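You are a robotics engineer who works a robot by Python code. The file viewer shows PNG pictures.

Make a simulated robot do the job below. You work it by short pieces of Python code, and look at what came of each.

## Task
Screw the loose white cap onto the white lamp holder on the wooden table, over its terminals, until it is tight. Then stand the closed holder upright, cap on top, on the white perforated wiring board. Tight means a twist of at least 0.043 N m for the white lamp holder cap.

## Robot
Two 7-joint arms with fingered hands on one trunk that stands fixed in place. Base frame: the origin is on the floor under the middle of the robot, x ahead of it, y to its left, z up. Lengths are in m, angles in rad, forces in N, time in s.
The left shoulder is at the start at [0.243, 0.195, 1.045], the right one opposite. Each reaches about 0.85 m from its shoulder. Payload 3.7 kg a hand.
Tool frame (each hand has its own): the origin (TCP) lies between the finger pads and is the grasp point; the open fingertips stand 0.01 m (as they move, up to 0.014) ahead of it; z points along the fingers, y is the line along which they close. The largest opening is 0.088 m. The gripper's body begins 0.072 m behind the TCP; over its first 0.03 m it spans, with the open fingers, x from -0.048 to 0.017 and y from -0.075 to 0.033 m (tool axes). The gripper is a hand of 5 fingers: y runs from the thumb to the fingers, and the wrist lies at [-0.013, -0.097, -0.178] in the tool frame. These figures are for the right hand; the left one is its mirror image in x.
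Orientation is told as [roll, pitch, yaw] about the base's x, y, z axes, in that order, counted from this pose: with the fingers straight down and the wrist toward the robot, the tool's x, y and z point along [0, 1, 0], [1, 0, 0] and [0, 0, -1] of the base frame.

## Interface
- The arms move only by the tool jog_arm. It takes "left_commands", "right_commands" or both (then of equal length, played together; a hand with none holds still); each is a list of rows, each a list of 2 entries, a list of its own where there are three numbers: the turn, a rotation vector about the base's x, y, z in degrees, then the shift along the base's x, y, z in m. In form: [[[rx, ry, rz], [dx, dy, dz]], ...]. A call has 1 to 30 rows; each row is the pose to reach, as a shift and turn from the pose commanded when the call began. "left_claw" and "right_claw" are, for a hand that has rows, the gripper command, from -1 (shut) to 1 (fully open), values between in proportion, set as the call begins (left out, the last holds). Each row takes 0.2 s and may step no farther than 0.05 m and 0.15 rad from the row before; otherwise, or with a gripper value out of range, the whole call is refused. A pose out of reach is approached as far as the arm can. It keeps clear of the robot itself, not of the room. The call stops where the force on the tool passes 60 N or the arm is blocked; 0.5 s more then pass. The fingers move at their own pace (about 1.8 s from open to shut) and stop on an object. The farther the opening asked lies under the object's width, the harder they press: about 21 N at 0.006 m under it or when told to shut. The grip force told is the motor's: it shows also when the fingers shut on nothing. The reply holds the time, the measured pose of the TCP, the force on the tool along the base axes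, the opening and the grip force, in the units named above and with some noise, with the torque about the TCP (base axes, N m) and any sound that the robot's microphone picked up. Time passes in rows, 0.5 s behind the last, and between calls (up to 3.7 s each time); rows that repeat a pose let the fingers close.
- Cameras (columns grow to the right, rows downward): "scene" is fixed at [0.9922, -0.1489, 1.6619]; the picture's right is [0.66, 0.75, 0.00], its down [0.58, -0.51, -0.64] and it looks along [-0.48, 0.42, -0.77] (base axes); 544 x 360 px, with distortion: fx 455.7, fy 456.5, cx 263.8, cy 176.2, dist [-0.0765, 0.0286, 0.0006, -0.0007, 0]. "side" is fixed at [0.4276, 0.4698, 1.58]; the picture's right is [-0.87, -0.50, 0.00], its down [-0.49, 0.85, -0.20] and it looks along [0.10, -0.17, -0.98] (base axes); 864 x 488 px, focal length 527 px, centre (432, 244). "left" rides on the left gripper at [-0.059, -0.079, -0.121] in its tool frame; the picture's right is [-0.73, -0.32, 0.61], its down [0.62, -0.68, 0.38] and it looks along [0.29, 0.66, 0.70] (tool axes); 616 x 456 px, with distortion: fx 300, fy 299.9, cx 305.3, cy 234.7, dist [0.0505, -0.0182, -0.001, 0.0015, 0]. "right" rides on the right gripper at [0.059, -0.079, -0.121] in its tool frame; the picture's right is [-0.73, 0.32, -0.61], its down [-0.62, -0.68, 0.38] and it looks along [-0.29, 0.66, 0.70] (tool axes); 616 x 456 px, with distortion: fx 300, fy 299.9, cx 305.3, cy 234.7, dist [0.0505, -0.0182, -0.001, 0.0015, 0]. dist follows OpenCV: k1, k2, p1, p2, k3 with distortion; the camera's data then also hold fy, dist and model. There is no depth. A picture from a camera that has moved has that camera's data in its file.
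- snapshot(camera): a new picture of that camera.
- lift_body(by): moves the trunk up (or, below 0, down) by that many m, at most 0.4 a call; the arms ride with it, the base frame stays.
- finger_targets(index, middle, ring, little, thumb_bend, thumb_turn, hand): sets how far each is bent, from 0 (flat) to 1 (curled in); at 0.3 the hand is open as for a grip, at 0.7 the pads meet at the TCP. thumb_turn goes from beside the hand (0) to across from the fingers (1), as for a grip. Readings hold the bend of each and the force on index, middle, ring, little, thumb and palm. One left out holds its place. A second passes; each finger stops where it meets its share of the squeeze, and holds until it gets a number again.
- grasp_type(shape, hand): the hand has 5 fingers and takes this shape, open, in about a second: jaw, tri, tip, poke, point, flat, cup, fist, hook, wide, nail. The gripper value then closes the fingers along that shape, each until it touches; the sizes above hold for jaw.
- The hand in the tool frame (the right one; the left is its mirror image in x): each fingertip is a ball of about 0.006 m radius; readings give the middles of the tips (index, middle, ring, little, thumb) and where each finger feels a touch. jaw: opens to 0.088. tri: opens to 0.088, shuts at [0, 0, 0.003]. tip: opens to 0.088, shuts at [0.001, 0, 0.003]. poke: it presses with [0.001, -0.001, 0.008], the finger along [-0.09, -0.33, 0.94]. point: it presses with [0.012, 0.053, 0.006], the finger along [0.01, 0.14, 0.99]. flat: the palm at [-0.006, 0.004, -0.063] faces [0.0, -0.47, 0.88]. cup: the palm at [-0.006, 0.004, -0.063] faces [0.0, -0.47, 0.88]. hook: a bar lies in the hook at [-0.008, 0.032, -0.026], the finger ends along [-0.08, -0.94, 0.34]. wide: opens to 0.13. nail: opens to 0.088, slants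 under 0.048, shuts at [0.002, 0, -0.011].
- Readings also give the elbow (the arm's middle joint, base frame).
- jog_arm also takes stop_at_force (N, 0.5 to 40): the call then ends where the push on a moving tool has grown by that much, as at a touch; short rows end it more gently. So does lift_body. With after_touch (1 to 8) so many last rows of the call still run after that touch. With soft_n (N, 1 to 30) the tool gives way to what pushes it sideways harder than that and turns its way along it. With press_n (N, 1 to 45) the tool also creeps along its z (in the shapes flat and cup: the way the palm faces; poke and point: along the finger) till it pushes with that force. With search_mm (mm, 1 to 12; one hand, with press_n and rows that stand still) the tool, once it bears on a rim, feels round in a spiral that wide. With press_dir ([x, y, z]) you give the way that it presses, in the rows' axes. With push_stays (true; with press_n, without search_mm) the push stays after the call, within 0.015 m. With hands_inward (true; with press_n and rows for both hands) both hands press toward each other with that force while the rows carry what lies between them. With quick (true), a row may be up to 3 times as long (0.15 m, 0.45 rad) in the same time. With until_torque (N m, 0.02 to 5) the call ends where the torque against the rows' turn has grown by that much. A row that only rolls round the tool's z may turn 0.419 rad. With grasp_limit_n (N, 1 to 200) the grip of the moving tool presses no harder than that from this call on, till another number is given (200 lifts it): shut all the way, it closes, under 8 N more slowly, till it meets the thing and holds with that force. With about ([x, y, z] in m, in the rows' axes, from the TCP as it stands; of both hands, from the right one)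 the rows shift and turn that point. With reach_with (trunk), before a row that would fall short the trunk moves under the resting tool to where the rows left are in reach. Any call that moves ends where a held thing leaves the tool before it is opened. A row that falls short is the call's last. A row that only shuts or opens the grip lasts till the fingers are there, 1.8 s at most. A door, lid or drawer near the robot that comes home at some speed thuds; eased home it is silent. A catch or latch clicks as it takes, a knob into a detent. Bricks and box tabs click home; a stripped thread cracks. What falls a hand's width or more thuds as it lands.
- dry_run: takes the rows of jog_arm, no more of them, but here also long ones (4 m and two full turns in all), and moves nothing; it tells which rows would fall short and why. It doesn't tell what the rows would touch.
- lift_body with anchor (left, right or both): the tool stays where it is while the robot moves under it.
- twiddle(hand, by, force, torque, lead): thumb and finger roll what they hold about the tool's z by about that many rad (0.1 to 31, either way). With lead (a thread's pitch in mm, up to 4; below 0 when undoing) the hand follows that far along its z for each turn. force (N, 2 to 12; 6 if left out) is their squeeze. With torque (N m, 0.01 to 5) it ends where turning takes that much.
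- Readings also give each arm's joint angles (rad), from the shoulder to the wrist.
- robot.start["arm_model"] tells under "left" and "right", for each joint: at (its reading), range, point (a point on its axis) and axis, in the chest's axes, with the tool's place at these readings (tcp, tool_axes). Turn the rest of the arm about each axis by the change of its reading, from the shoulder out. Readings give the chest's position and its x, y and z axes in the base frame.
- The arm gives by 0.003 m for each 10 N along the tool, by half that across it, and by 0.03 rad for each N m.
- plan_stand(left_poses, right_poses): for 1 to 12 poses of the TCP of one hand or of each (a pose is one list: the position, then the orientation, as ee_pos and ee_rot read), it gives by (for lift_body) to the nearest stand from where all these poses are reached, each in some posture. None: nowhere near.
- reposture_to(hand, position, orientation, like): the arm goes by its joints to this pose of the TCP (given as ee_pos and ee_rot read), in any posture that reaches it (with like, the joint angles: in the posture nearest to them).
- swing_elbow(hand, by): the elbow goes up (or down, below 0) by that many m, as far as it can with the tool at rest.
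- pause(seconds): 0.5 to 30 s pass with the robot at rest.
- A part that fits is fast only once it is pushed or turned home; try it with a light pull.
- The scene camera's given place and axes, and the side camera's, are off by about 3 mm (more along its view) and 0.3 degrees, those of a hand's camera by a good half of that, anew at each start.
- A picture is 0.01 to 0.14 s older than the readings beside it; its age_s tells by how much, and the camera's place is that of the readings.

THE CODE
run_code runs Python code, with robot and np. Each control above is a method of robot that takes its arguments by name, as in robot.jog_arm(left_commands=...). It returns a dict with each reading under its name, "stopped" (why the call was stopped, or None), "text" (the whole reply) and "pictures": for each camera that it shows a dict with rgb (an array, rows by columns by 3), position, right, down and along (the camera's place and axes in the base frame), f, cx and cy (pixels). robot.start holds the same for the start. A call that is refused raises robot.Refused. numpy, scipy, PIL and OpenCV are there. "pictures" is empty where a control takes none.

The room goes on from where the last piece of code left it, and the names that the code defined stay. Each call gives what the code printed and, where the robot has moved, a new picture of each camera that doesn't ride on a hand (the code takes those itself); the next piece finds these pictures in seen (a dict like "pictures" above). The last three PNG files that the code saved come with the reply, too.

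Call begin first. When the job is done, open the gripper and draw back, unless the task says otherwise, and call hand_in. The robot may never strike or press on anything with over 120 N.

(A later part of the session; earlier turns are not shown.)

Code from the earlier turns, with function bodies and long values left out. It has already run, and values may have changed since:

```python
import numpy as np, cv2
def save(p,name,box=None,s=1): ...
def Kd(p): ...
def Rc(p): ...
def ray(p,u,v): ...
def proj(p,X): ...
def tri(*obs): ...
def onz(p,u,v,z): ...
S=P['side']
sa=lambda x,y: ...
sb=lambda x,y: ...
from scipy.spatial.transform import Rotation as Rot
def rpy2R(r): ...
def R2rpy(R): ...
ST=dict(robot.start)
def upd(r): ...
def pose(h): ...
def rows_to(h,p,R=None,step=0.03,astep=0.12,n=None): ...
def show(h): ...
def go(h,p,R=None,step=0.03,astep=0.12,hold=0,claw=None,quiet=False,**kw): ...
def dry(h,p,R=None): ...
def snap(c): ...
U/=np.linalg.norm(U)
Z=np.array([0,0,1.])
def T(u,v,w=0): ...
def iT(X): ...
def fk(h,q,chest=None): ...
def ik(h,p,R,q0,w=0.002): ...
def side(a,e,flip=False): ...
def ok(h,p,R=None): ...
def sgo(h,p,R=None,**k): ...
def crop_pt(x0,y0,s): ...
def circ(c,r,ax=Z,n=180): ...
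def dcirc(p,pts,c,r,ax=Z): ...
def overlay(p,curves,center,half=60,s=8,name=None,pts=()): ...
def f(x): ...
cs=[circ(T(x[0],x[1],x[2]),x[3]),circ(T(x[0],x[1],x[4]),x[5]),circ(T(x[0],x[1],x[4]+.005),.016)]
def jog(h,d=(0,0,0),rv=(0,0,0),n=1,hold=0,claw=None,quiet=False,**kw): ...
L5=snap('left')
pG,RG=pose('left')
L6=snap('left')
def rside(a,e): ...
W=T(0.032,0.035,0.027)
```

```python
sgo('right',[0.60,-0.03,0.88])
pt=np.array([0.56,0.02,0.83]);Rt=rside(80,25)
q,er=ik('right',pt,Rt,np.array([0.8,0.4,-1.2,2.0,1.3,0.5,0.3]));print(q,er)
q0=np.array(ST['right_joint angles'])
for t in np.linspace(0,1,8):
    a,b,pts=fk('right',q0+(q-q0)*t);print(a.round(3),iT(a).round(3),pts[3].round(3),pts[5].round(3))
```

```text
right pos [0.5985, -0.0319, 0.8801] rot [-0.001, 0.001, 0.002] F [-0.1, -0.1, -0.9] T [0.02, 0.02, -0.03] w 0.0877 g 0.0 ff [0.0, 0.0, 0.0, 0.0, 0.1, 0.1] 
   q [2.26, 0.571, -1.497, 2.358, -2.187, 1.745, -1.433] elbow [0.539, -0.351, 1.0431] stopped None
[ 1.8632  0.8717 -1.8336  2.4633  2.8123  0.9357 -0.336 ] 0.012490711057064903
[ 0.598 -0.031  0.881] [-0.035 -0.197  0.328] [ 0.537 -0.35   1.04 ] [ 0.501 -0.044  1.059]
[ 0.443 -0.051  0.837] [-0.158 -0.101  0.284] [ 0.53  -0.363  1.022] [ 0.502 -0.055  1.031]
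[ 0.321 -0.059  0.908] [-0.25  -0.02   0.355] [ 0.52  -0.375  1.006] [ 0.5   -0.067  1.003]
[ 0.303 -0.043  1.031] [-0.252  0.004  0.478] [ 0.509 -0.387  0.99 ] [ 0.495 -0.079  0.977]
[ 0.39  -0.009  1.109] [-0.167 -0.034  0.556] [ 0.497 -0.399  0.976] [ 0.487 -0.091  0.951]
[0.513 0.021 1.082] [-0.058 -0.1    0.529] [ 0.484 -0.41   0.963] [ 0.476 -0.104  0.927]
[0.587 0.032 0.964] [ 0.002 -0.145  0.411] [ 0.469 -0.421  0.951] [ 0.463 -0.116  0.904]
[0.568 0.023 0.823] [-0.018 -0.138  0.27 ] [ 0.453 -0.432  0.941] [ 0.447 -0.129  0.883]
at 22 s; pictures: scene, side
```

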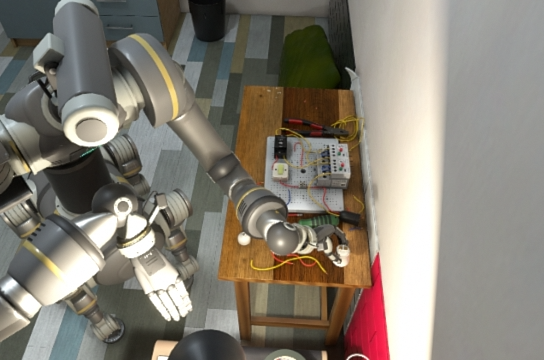

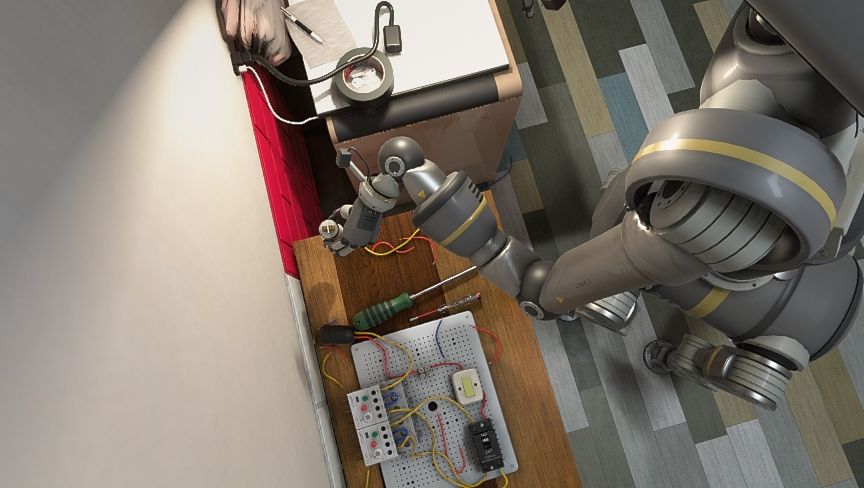

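```python
pt=np.array([0.53,0.07,0.75]);Rt=rside(85,20)
for qg in([0.9,0.4,-1.2,2.0,1.3,0.5,0.3],[0.9,0.4,-1.2,2.0,-1.5,-0.5,-2.5],[0.9,0.4,-1.2,2.0,0,-0.5,1.5],[0.9,0.4,-1.2,2.0,-1.5,0.5,2.5]):
    q,er=ik('right',pt,Rt,np.array(qg));print(q,er)
    for t in np.linspace(0,1,7):
        a,b,pts=fk('right',q0+(q-q0)*t);print('   ',a.round(3),iT(a).round(3),pts[3].round(3),pts[5].round(3))
```

```text
[ 1.3948  0.7419 -1.6312  2.2852  2.547   0.8024 -0.4203] 9.035181040465482e-05
    [ 0.598 -0.031  0.881] [-0.035 -0.197  0.328] [ 0.537 -0.35   1.04 ] [ 0.501 -0.044  1.059]
    [ 0.419 -0.036  0.832] [-0.164 -0.073  0.279] [ 0.529 -0.358  0.998] [ 0.507 -0.051  1.014]
    [ 0.308 -0.027  0.93 ] [-0.237  0.011  0.377] [ 0.514 -0.367  0.958] [ 0.505 -0.058  0.968]
    [0.351 0.002 1.047] [-0.186  0.001  0.494] [ 0.494 -0.375  0.921] [ 0.495 -0.066  0.922]
    [0.485 0.038 1.047] [-0.066 -0.068  0.494] [ 0.469 -0.383  0.888] [ 0.477 -0.074  0.878]
    [0.57  0.062 0.913] [ 0.012 -0.112  0.36 ] [ 0.439 -0.391  0.86 ] [ 0.452 -0.083  0.836]
    [0.53 0.07 0.75] [-0.011 -0.077  0.197] [ 0.406 -0.398  0.838] [ 0.419 -0.092  0.799]
[ 0.3879  0.1878 -0.4965  2.2853 -2.7004  0.6727 -2.2172] 8.977993961283366e-05
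    [ 0.598 -0.031  0.881] [-0.035 -0.197  0.328] [ 0.537 -0.35   1.04 ] [ 0.501 -0.044  1.059]
    [0.56  0.042 0.846] [-0.01  -0.119  0.293] [ 0.531 -0.332  0.951] [ 0.498 -0.034  1.024]
    [0.528 0.098 0.835] [ 0.007 -0.056  0.282] [ 0.497 -0.313  0.866] [ 0.494 -0.03   0.989]
    [0.513 0.132 0.836] [ 0.021 -0.022  0.283] [ 0.436 -0.295  0.794] [ 0.49  -0.035  0.95 ]
    [0.518 0.138 0.831] [ 0.028 -0.02   0.278] [ 0.355 -0.278  0.742] [ 0.48  -0.047  0.905]
    [0.53  0.117 0.804] [ 0.022 -0.044  0.251] [ 0.259 -0.26   0.719] [ 0.458 -0.066  0.853]
    [0.53 0.07 0.75] [-0.011 -0.077  0.197] [ 0.16  -0.243  0.725] [ 0.419 -0.092  0.799]
[ 0.6714  0.5284 -0.8381  2.2848 -0.0363 -0.5732  1.712 ] 1.3203492985256239e-05
    [ 0.598 -0.031  0.881] [-0.035 -0.197  0.328] [ 0.537 -0.35   1.04 ] [ 0.501 -0.044  1.059]
    [0.489 0.058 0.844] [-0.049 -0.057  0.291] [ 0.527 -0.348  0.966] [ 0.504 -0.045  1.018]
    [0.423 0.117 0.891] [-0.053  0.032  0.338] [ 0.499 -0.347  0.896] [ 0.503 -0.049  0.976]
    [0.438 0.139 0.944] [-0.027  0.036  0.391] [ 0.453 -0.346  0.835] [ 0.494 -0.056  0.932]
    [0.497 0.13  0.939] [ 0.008 -0.011  0.386] [ 0.393 -0.345  0.789] [ 0.479 -0.065  0.887]
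    [0.542 0.104 0.866] [ 0.021 -0.062  0.313] [ 0.323 -0.344  0.758] [ 0.454 -0.077  0.842]
    [0.53 0.07 0.75] [-0.011 -0.077  0.197] [ 0.248 -0.344  0.747] [ 0.419 -0.092  0.799]
[ 1.0838  0.7165 -1.2943  2.2847 -0.4486 -0.6763  2.4002] 8.183018009165729e-05
    [ 0.598 -0.031  0.881] [-0.035 -0.197  0.328] [ 0.537 -0.35   1.04 ] [ 0.501 -0.044  1.059]
    [0.513 0.047 0.838] [-0.039 -0.082  0.285] [ 0.527 -0.357  0.984] [ 0.507 -0.051  1.015]
    [0.458 0.101 0.854] [-0.04  -0.004  0.301] [ 0.506 -0.364  0.932] [ 0.506 -0.058  0.97 ]
    [0.453 0.127 0.878] [-0.025  0.017  0.325] [ 0.476 -0.372  0.886] [ 0.496 -0.066  0.924]
    [0.478 0.129 0.874] [-0.006  0.001  0.321] [ 0.438 -0.379  0.847] [ 0.479 -0.074  0.879]
    [0.511 0.111 0.833] [ 0.005 -0.035  0.28 ] [ 0.394 -0.385  0.817] [ 0.453 -0.083  0.837]
    [0.53 0.07 0.75] [-0.011 -0.077  0.197] [ 0.346 -0.392  0.797] [ 0.419 -0.092  0.799]
at 22 s; pictures: none, as the robot has not moved
```

```python
r=upd(robot.reposture_to(hand='right',position=list(pt),orientation=list(R2rpy(Rt)),like=[0.67,0.53,-0.84,2.28,-0.04,-0.57,1.71]));show('right');show('left')
r=upd(robot.grasp_type(shape='tri',hand='right'))
R1=snap('right');save(R1,'a.png',s=1.6)
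print(ST['chest position'])
```

```text
right pos [0.5302, 0.0684, 0.7493] rot [1.225, 0.006, -0.085] F [0.3, 0.0, -0.2] T [-0.01, 0.03, 0.01] w 0.0875 g 0.0 ff [0.0, 0.0, 0.1, 0.1, 0.0, 0.1] 
   q [0.688, 0.545, -0.855, 2.293, -0.052, -0.578, 1.749] elbow [0.2552, -0.3471, 0.749] stopped None
left pos [0.6881, 0.38, 0.6697] rot [-0.694, -0.004, 2.012] F [-0.1, -0.5, -0.1] T [0.01, -0.01, -0.03] w 0.0268 g 7.8 ff [3.5, 4.6, 0.0, 0.1, 8.0, 0.0] 
   q [0.878, 0.332, -0.169, 1.773, -0.56, -1.726, 2.265] elbow [0.3224, 0.2957, 0.7345] stopped None
[0.2273, -0.0006, 1.058]
at 27 s; pictures: scene, side, a.png
```

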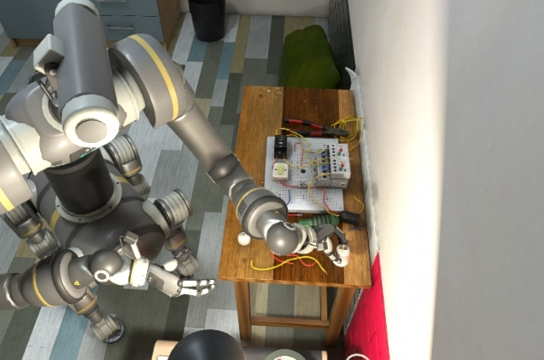

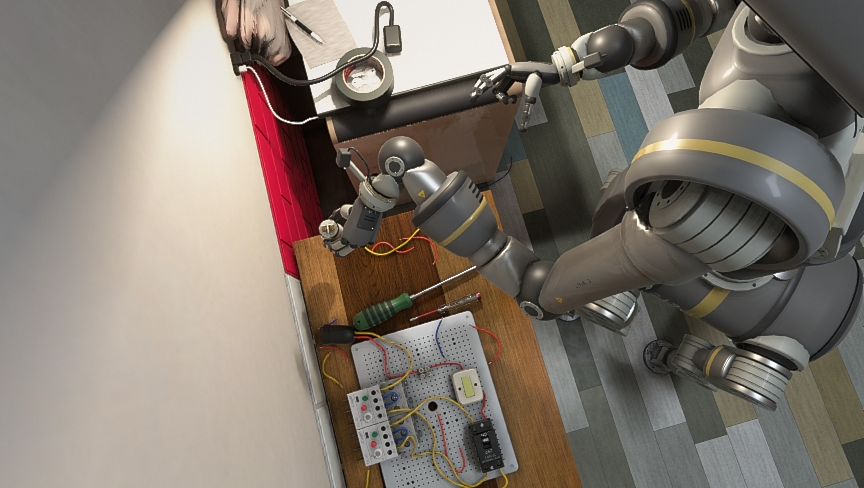

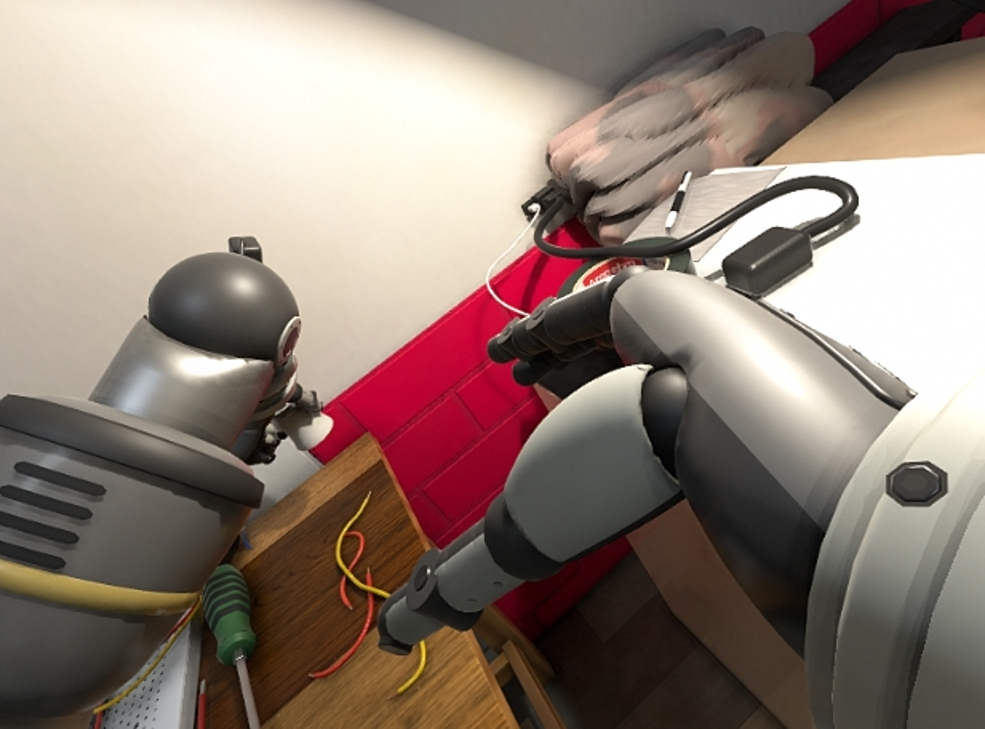

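```python
for z in(0.56,0.6): print(onz(S,522,97,z),onz(S,490,0,z),onz(S,335,143,z))
sgo('right',[0.46,0.09,0.68],rside(90,25),claw=0.7)
sgo('right',[0.45,0.10,0.625],rside(95,20),hold=1)
R2=snap('right');save(R2,'a.png',s=1.6)
overlay(R2,[],T(.0645,.12,.02),half=40,s=10,name='b.png');
```

```text
[ 0.5212 -0.0746  0.56  ] [ 0.6881 -0.2422  0.56  ] [0.8073 0.206  0.56  ]
[ 0.5176 -0.0532  0.6   ] [ 0.6779 -0.2143  0.6   ] [0.7924 0.2163 0.6   ]
right pos [0.4579, 0.0927, 0.6793] rot [1.135, -0.001, -0.001] F [0.0, 0.4, 0.0] T [-0.02, 0.02, 0.0] w 0.0745 g 0.2 ff [0.0, 0.0, 0.0, 0.0, 0.0, 0.0] 
   q [0.532, 0.518, -0.946, 2.194, -0.232, -0.459, 1.682] elbow [0.2031, -0.3393, 0.7436] stopped None
right pos [0.4509, 0.0991, 0.6239] rot [1.223, -0.007, 0.084] F [0.4, -0.6, 0.0] T [-0.02, -0.03, -0.01] w 0.0745 g 0.0 ff [0.0, 0.1, 0.0, 0.0, 0.0, 0.0] 
   q [0.555, 0.508, -0.965, 1.951, -0.188, -0.145, 1.689] elbow [0.2079, -0.3342, 0.7433] stopped None
crop origin 140 290 10
at 29 s; pictures: scene, side, a.png, b.png
```

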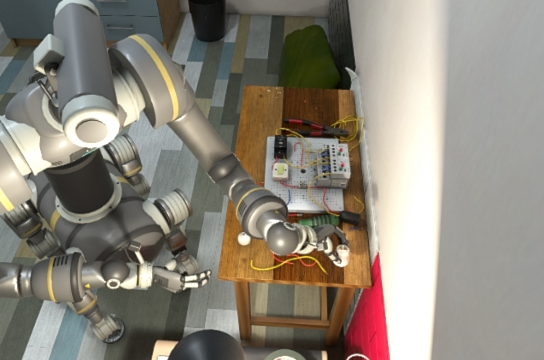

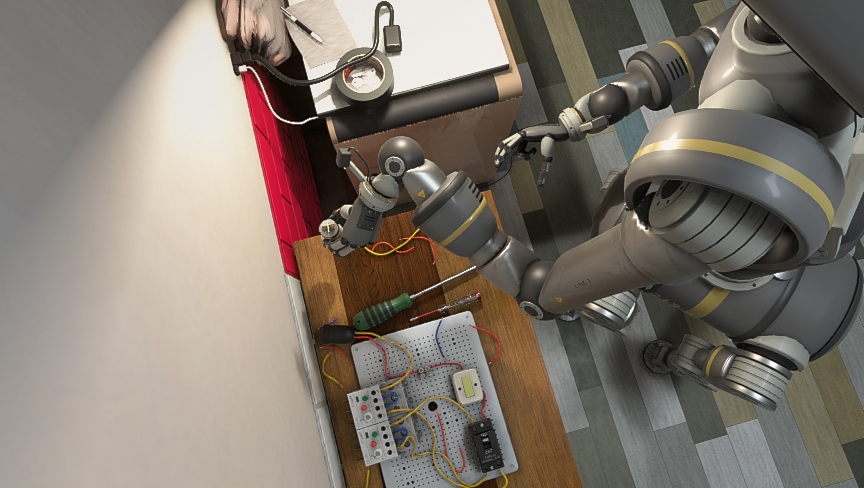

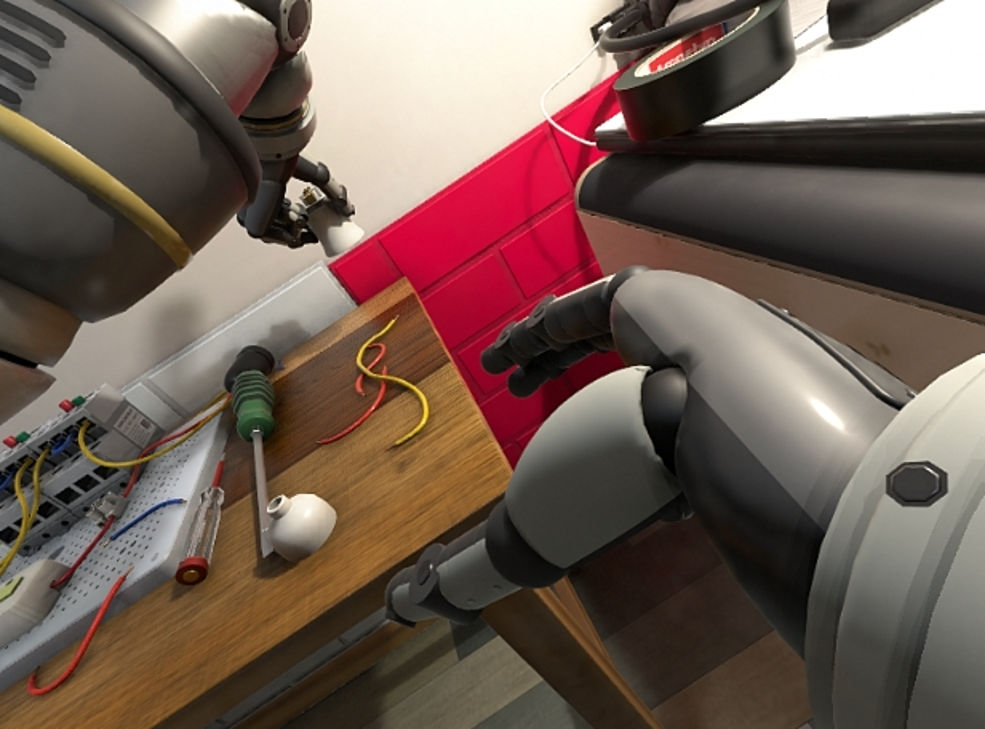

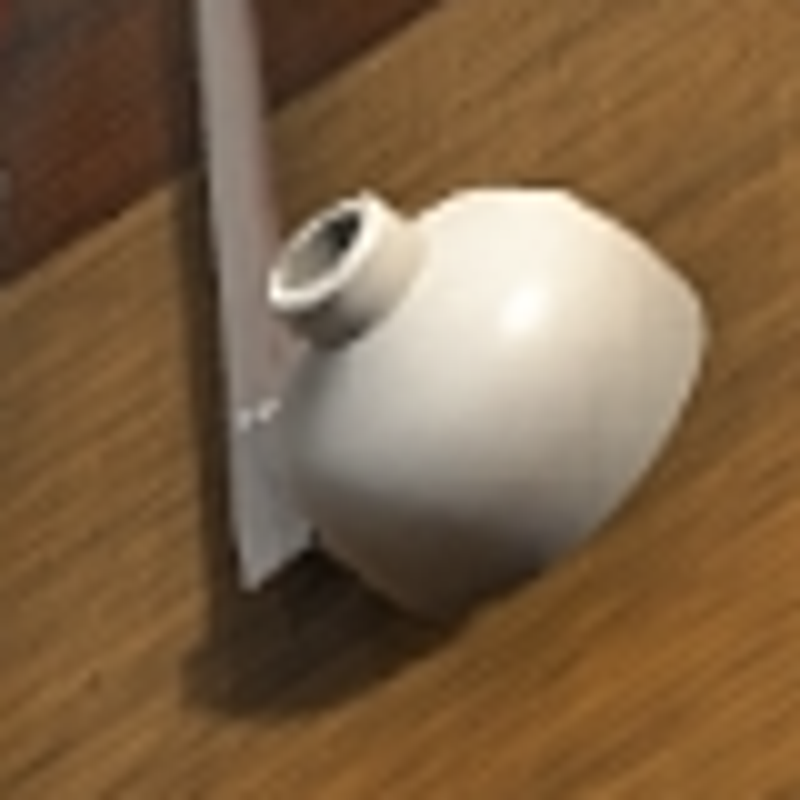

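```python
Rz=lambda d:Rot.from_euler('z',d,degrees=True).as_matrix()
Rp=Rz(-85)@RG
sgo('left',T(0.036,0.040,0.10),Rp,step=0.02,astep=0.08,hold=1)
L7=snap('left');save(L7,'a.png',s=1.6)
R3=snap('right');save(R3,'b.png',s=1.6)
p_,R_=pose('left')
overlay(R3,[circ(p_-0.03*Z,.021),circ(p_+0.011*Z,.018)],p_,half=60,s=7,name='c.png');
```

```text
left pos [0.4821, 0.1862, 0.6533] rot [-0.701, -0.005, 0.53] F [-0.2, 0.4, -0.2] T [0.01, 0.01, 0.0] w 0.0278 g 8.2 ff [3.0, 4.5, 0.0, 0.0, 7.5, 0.0] 
   q [0.023, 0.953, -0.353, 2.412, -0.443, -0.752, 2.077] elbow [0.1337, 0.4586, 0.8719] stopped None
crop origin 137 167 7
at 33 s; pictures: scene, side, a.png, b.png, c.png
```

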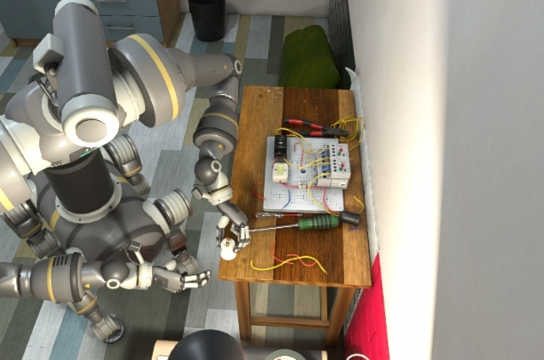

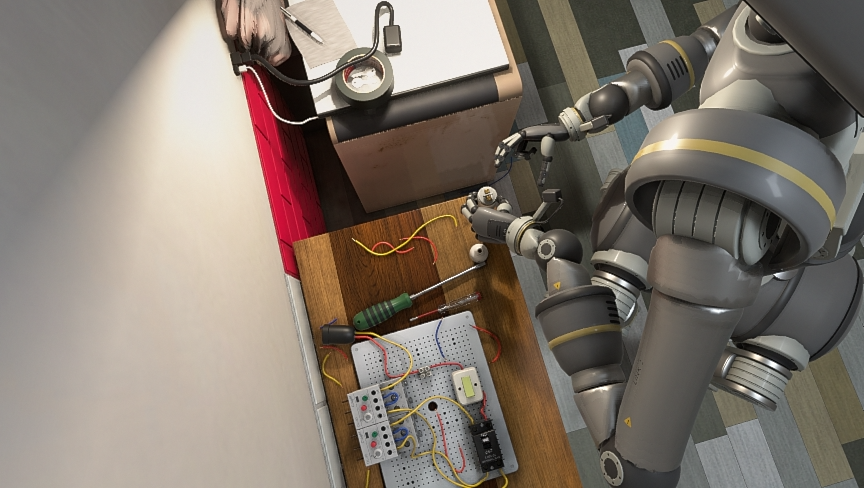

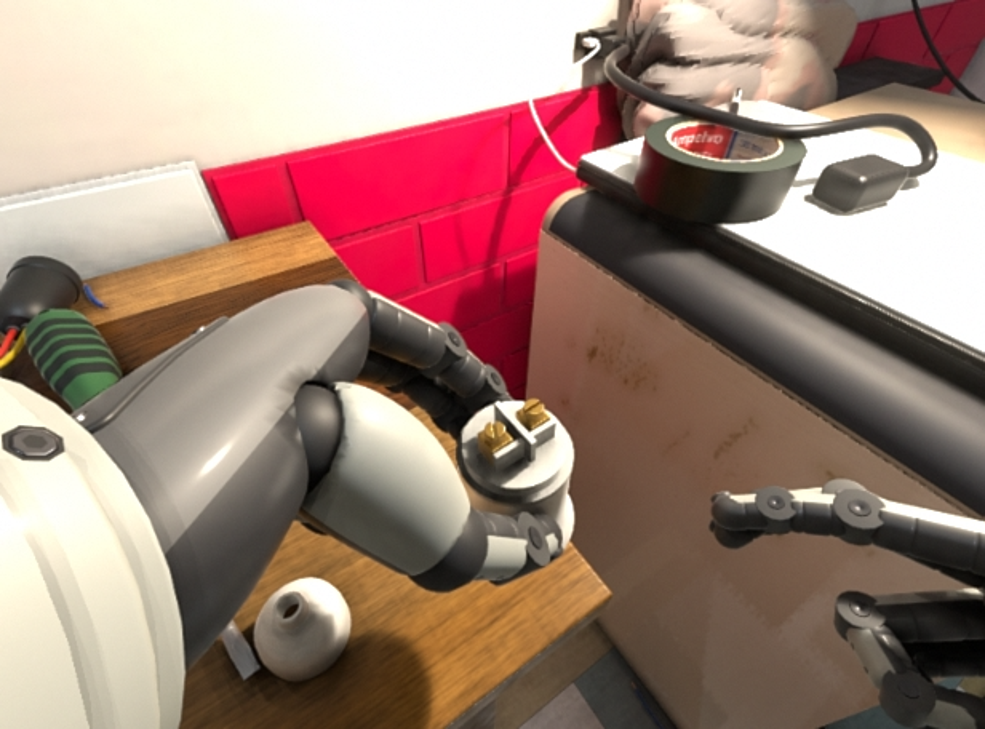

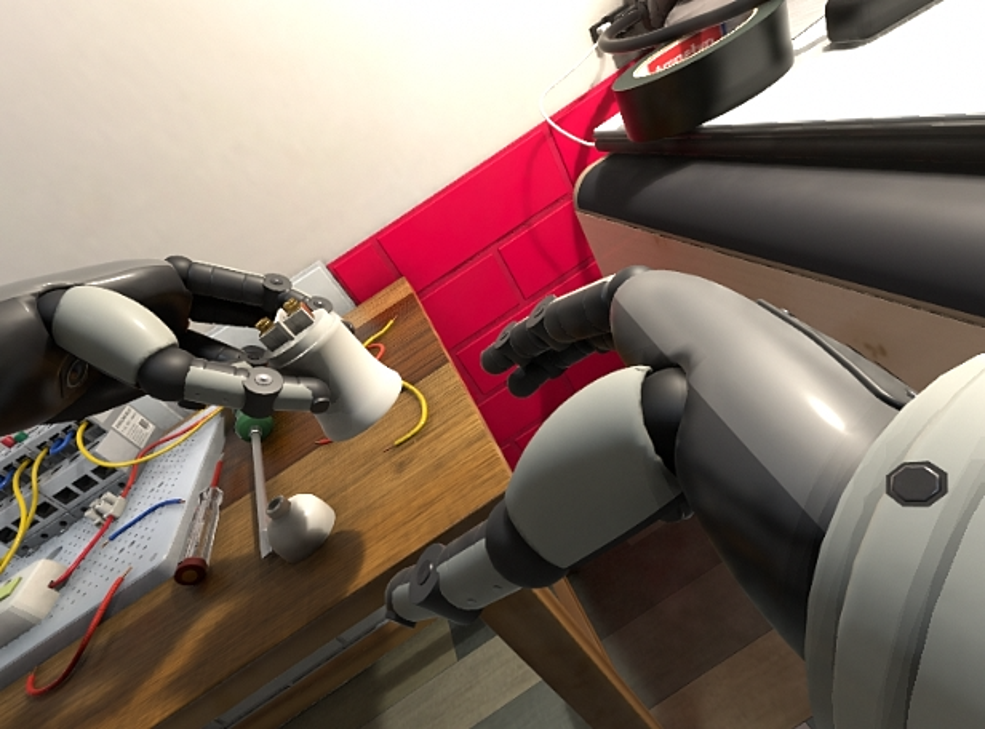

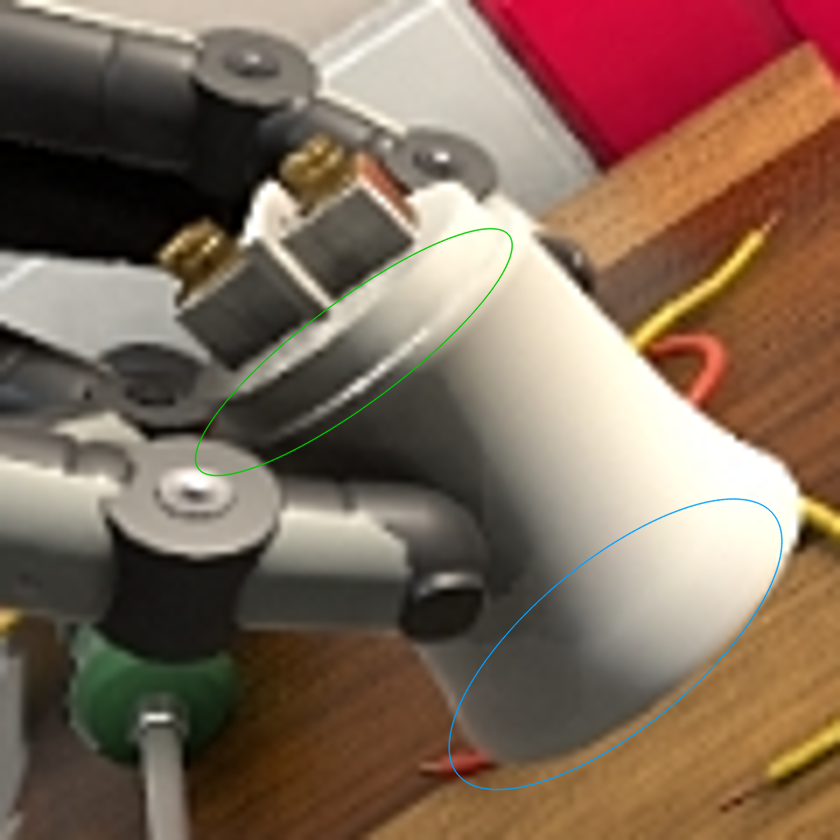

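```python
print('corner',iT(onz(L7,612/1.6,594/1.6,0.558)), 'edge',iT(onz(R3,500/1.6,450/1.6,0.558)),iT(onz(R3,200/1.6,708/1.6,0.558)),iT(onz(L7,445/1.6,727/1.6,0.558)))
print('cap',iT(tri((L7,290/1.6,607/1.6),(R3,276/1.6,506/1.6))[0]),tri((L7,290/1.6,607/1.6),(R3,276/1.6,506/1.6)))
print('yellow end',iT(onz(R3,390/1.6,450/1.6,0.56)),iT(onz(R3,427/1.6,410/1.6,0.56)))
```

```text
corner [ 0.0058 -0.0004  0.005 ] edge [ 0.038  -0.0045  0.005 ] [0.0025 0.1746 0.005 ] [0.0056 0.0859 0.005 ]
cap [0.0652 0.1161 0.0364] (array([0.4467, 0.2606, 0.5894]), [0.0009, 0.0009])
yellow end [0.0973 0.0574 0.007 ] [0.1141 0.0256 0.007 ]
at 33 s; pictures: none, as the robot has not moved
```

```python
p_,R_=pose('left')
jog('left',(0,0,0.596-p_[2]),n=4,hold=1)
jog('left',(0,0,-0.012),n=12,stop_at_force=2)
r=upd(robot.pause(seconds=1));show('left')
R4=snap('right');L8=snap('left');p_,R_=pose('left')
overlay(R4,[circ(p_-0.03*Z,.021),circ(p_+0.011*Z,.018)],p_,half=60,s=7,name='c.png');save(L8,'a.png',s=1.6)
```

```text
left pos [0.482, 0.1875, 0.5953] rot [-0.701, -0.005, 0.53] F [-0.5, 0.3, -1.0] T [-0.01, 0.01, -0.01] w 0.0267 g 8.0 ff [3.1, 5.0, 0.1, 0.0, 8.0, 0.0] 
   q [0.066, 0.84, -0.403, 2.222, -0.546, -0.616, 2.101] elbow [0.125, 0.4344, 0.8424] stopped None
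  >> left joints allow a turn about the tool's z of: [5.061, -2.269]
left pos [0.4822, 0.1872, 0.5874] rot [-0.701, -0.005, 0.53] F [0.3, 0.5, 0.8] T [0.02, -0.01, 0.0] w 0.0286 g 8.1 ff [3.4, 4.9, 0.0, 0.0, 8.2, 0.1] 
   q [0.07, 0.826, -0.405, 2.199, -0.552, -0.602, 2.1] elbow [0.1224, 0.4312, 0.8401] stopped stopped in row 9 (left hand): the force on the tool changed by as much as was asked; the commanded pose now lies on the row's line, as far along as the tool got
  >> left joints allow a turn about the tool's z of: [5.061, -2.269]
  >> stopped in row 9 (left hand): the force on the tool changed by as much as was asked; the commanded pose now lies on the row's line, as far along as the tool got
left pos [0.4823, 0.1871, 0.5875] rot [-0.701, -0.003, 0.53] F [0.1, 0.4, 0.3] T [0.02, 0.0, -0.01] w 0.0283 g 8.5 ff [3.1, 4.4, 0.0, 0.0, 7.8, 0.1] 
   q [0.072, 0.826, -0.405, 2.201, -0.55, -0.602, 2.1] elbow [0.1224, 0.4312, 0.8401] stopped None
crop origin 190 227 7
at 38 s; pictures: scene, side, c.png, a.png
```

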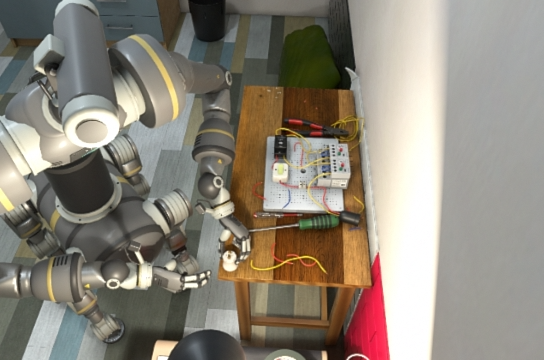

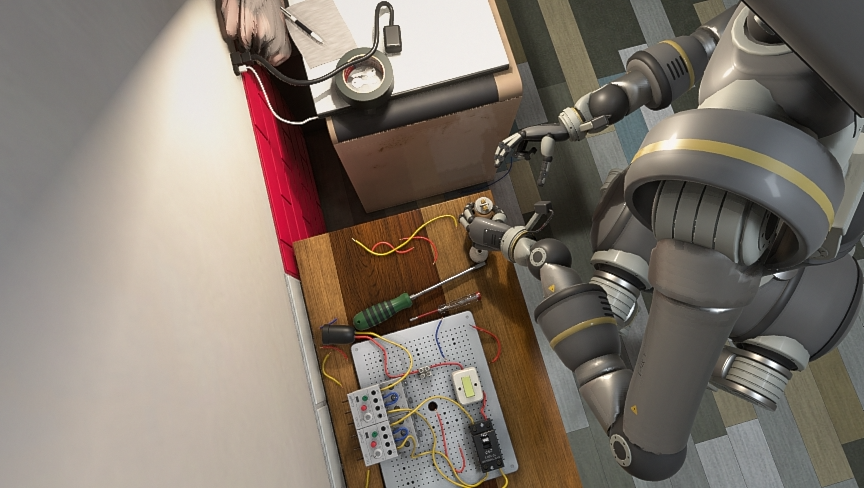

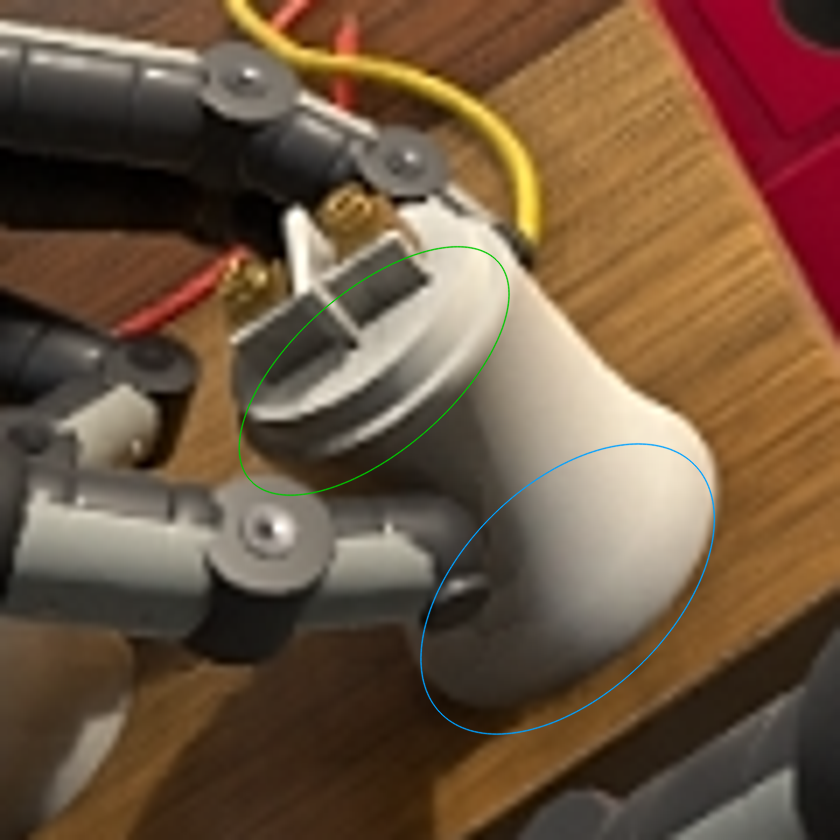

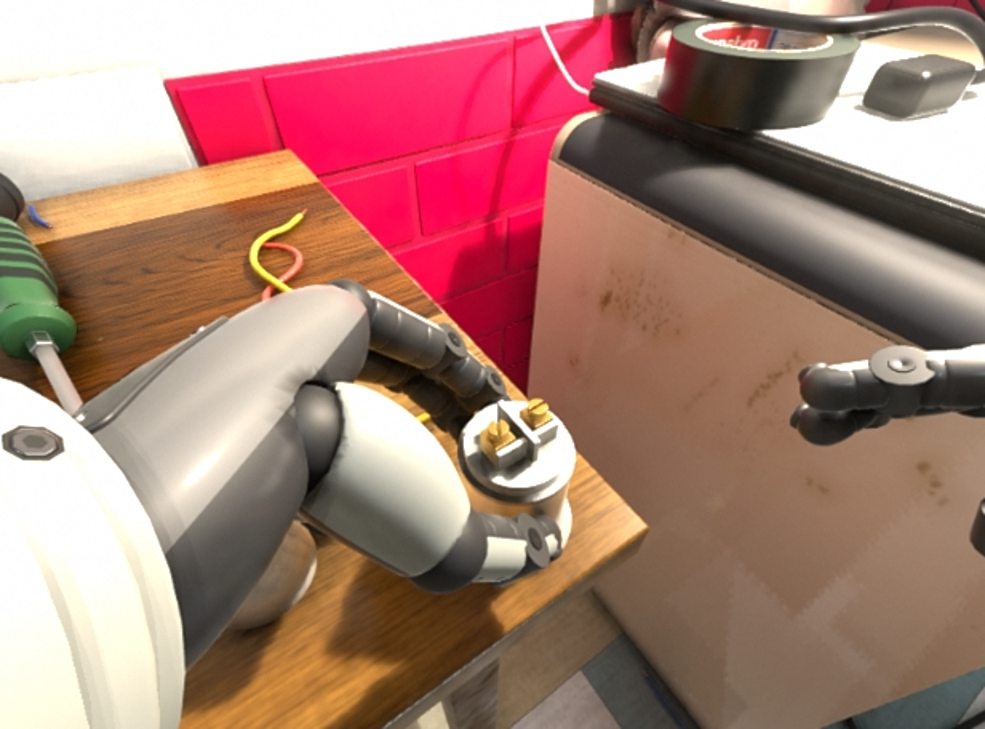

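```python
jog('left',hold=6,claw=0.45)
p_,R_=pose('left')
jog('left',-0.03*R_[:,2]+0.03*Z,n=5)
jog('left',-0.02*R_[:,2]+0.05*Z,n=4,hold=1)
R5=snap('right');L9=snap('left')
Hg=T(0.034,0.036,0.03)
overlay(R5,[],Hg,half=50,s=9,name='b.png');overlay(L9,[],Hg,half=50,s=9,name='c.png');save(L9,'a.png',s=1.6)
```

```text
left pos [0.4824, 0.1872, 0.5873] rot [-0.701, -0.005, 0.53] F [0.0, 0.4, 0.1] T [0.01, -0.02, 0.0] w 0.0648 g 0.1 ff [0.0, 0.0, 0.1, 0.1, 0.0, 0.0] 
   q [0.072, 0.826, -0.405, 2.199, -0.552, -0.6, 2.1] elbow [0.1224, 0.4312, 0.8401] stopped None
  >> left joints allow a turn about the tool's z of: [5.061, -2.269]
left pos [0.4712, 0.205, 0.6426] rot [-0.701, -0.003, 0.53] F [0.2, -0.1, 0.6] T [0.0, 0.01, 0.0] w 0.0648 g 0.3 ff [0.0, 0.1, 0.0, 0.0, 0.0, 0.1] 
   q [-0.073, 0.972, -0.278, 2.381, -0.503, -0.672, 2.15] elbow [0.1238, 0.4669, 0.8879] stopped None
  >> left joints allow a turn about the tool's z of: [5.236, -2.094]
left pos [0.4677, 0.2123, 0.6838] rot [-0.698, -0.004, 0.522] F [-0.3, 0.6, 0.1] T [-0.04, 0.02, 0.01] w 0.0648 g 0.2 ff [0.0, 0.0, 0.0, 0.0, 0.0, 0.0] 
   q [-0.218, 1.079, -0.119, 2.512, -0.443, -0.719, 2.18] elbow [0.1302, 0.4888, 0.9273] stopped None
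  >> left hand out of reach, approached as far as the arm can: row 3 (row 3: joint 4 at its end (1 is at the shoulder); short by 0.006 m and 0.0 rad)
  >> left joints allow a turn about the tool's z of: [4.712, 0.0]
crop origin 207 241 9
crop origin 305 308 9
at 43 s; pictures: scene, side, b.png, c.png, a.png
```

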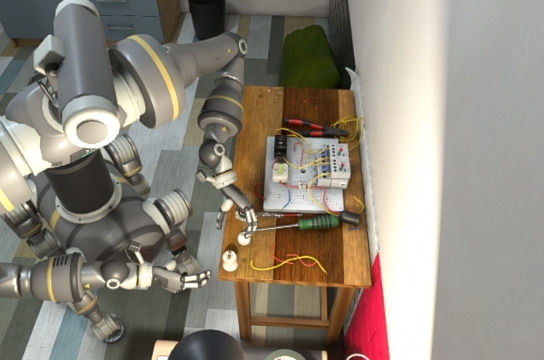

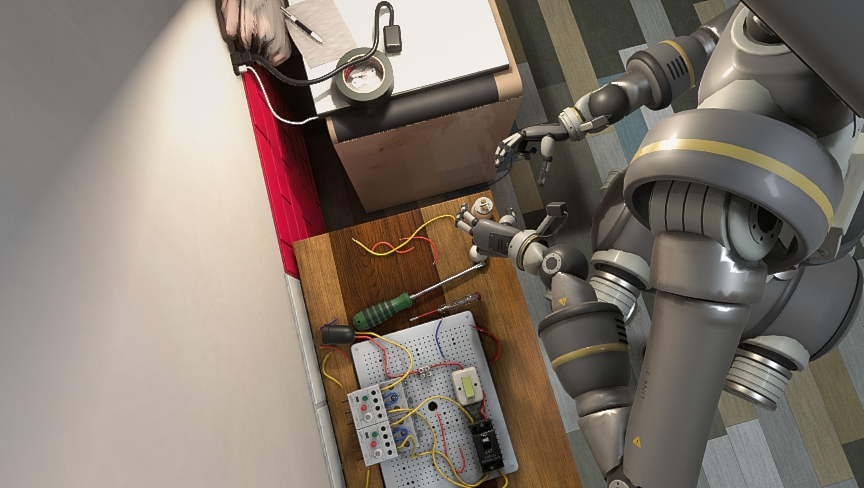

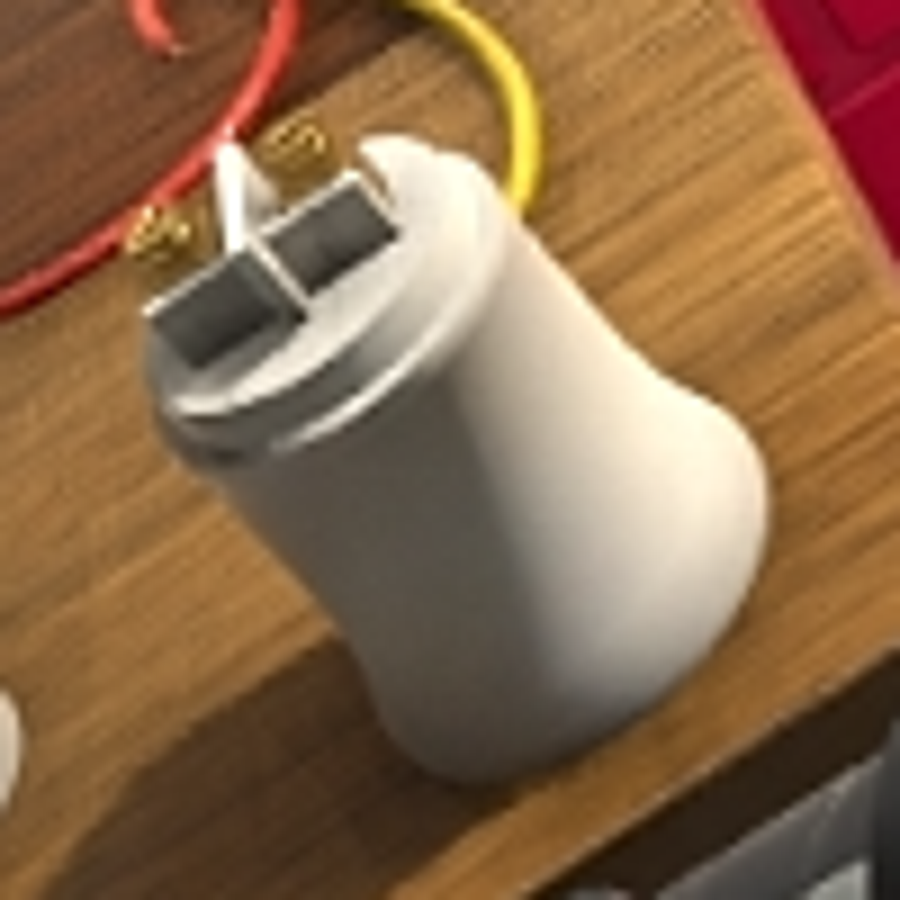

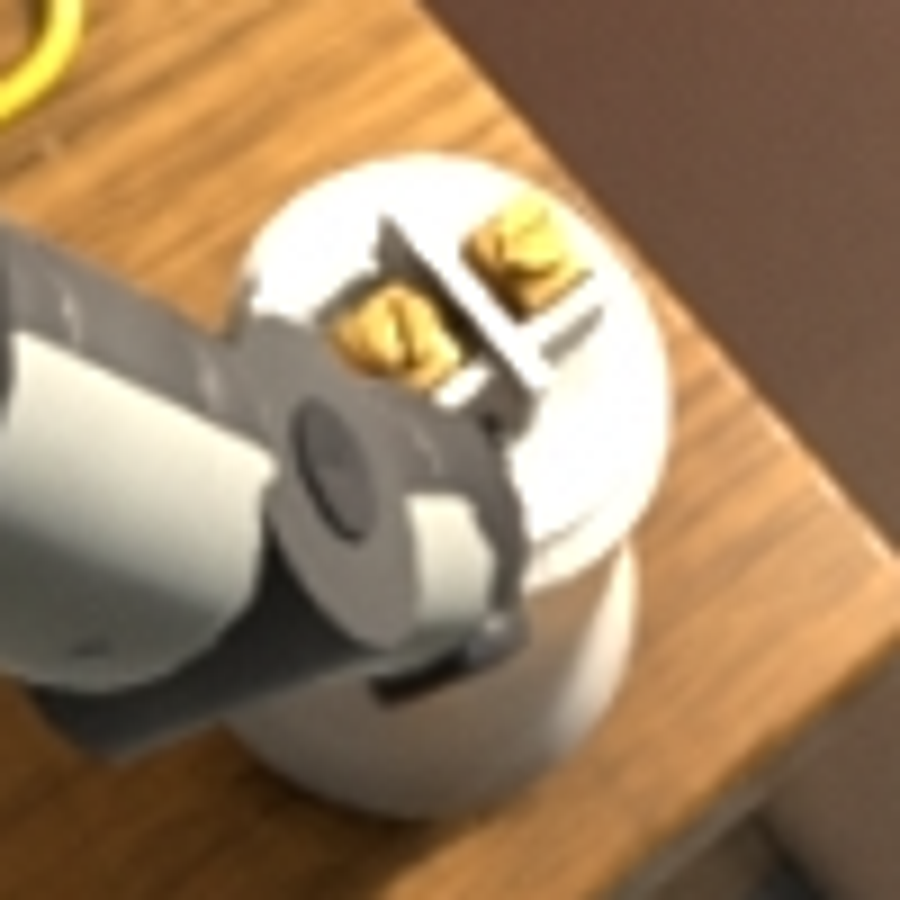

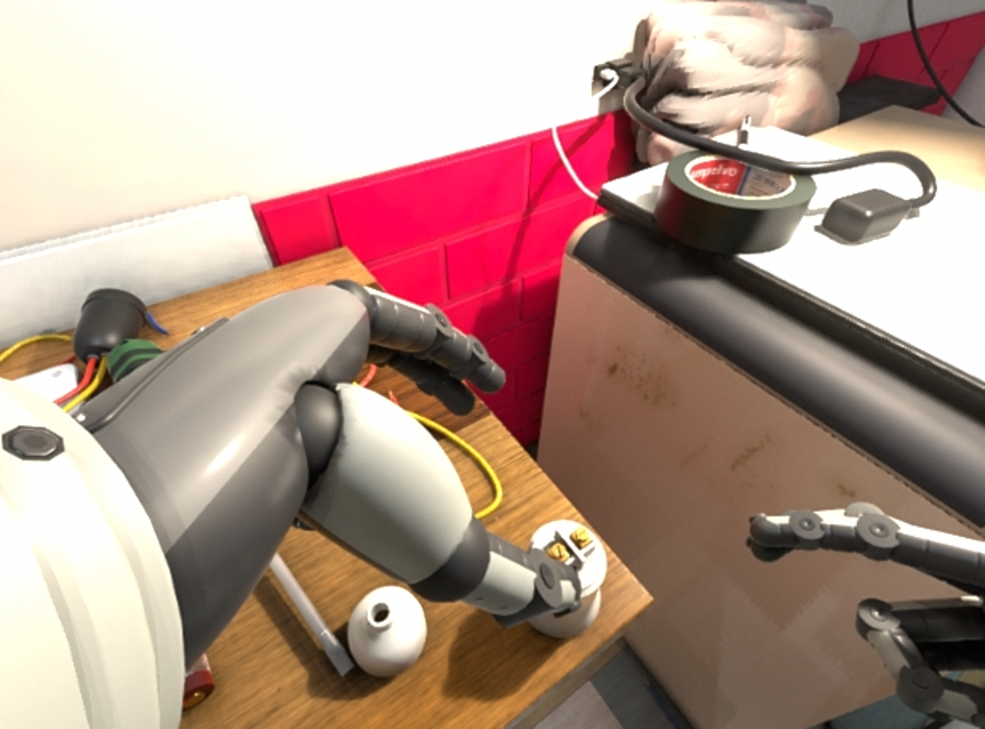

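```python
r=upd(robot.lift_body(by=0.08,anchor='both'));print(r['text'])
```

```text
t: 45.1
left_ee_pos: [0.4676, 0.2135, 0.6837]
left_ee_rot: [-0.698, -0.004, 0.523]
left_force: [0.8, -1.0, 0.6]
left_ft_torque: [0.04, 0.0, -0.03]
left_width: 0.0648
left_grasp_force: 0.0
left_shape: tri
left_bend: [0.41, 0.41, 0.95, 0.96, 0.4, 0.99]
left_finger forces: [0.1, 0.1, 0.1, 0.0, 0.1, 0.0]
left_fingertips: [[-0.0084, 0.0372, 0.003], [0.0073, 0.0383, 0.0032], [0.0208, -0.0054, -0.0477], [0.03, -0.007, -0.0515], [0.0004, -0.0393, 0.0029]]
left_joint angles: [-0.031, 0.949, -0.44, 2.159, -0.382, -0.604, 2.108]
left_elbow: [0.1065, 0.4593, 0.9361]
right_ee_pos: [0.4524, 0.0996, 0.6239]
right_ee_rot: [1.223, -0.005, 0.084]
right_force: [-0.4, 0.7, -0.2]
right_ft_torque: [-0.01, 0.01, -0.02]
right_width: 0.0745
right_grasp_force: 0.0
right_shape: tri
right_bend: [0.36, 0.36, 0.95, 0.96, 0.37, 0.98]
right_finger forces: [0.1, 0.0, 0.0, 0.1, 0.0, 0.0]
right_fingertips: [[0.0067, 0.0439, 0.0032], [-0.0072, 0.0426, 0.0033], [-0.0214, -0.006, -0.0454], [-0.0314, -0.0069, -0.0525], [0.0004, -0.0444, 0.0015]]
right_joint angles: [0.468, 0.387, -0.988, 1.517, -0.157, 0.105, 1.728]
right_elbow: [0.1992, -0.2995, 0.8094]
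trunk travel left (down, up): [-0.154, 0.261]
chest position: [0.1622, -0.0008, 1.1372]
chest axes: [[0.8967, 0.0, -0.4426], [0.0, 1.0, 0.0], [0.4426, 0.0, 0.8967]]
at 45 s; pictures: scene, side
```

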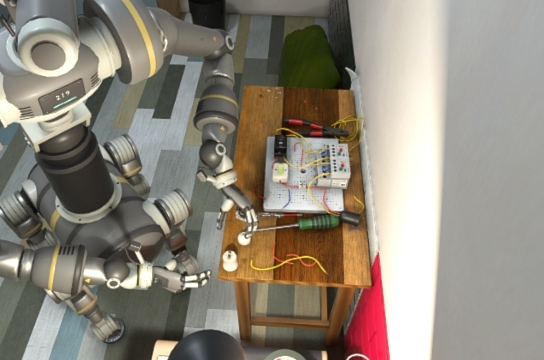

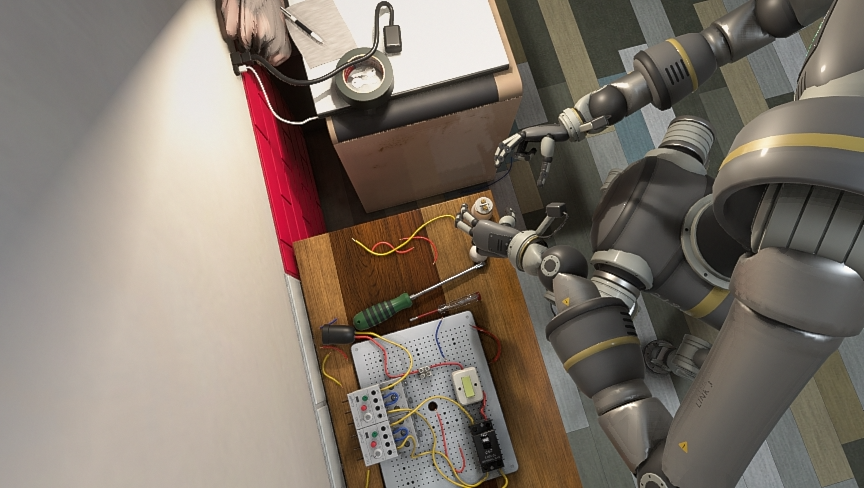

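```python
top=lambda yaw:rpy2R([0,0,np.radians(yaw)])
sgo('left',T(0.062,0.10,0.115),top(30),hold=2,claw=0.5)
L10=snap('left');R6=snap('right');save(L10,'a.png',s=1.6)
Cg=T(0.065,0.117,0.02)
overlay(L9,[],Cg,half=40,s=10,name='b.png');overlay(L10,[],Cg,half=40,s=10,name='c.png');
```

```text
left pos [0.4566, 0.2481, 0.6686] rot [0.0, 0.003, 0.521] F [0.5, -0.1, 0.0] T [0.02, 0.01, 0.0] w 0.0664 g 0.0 ff [0.1, 0.1, 0.0, 0.0, 0.0, 0.0] 
   q [0.325, 0.899, -0.71, 2.218, -0.117, -1.408, 1.541] elbow [0.1717, 0.4424, 0.9064] stopped None
crop origin 202 351 10
crop origin 336 299 10
at 47 s; pictures: scene, side, a.png, b.png, c.png
```

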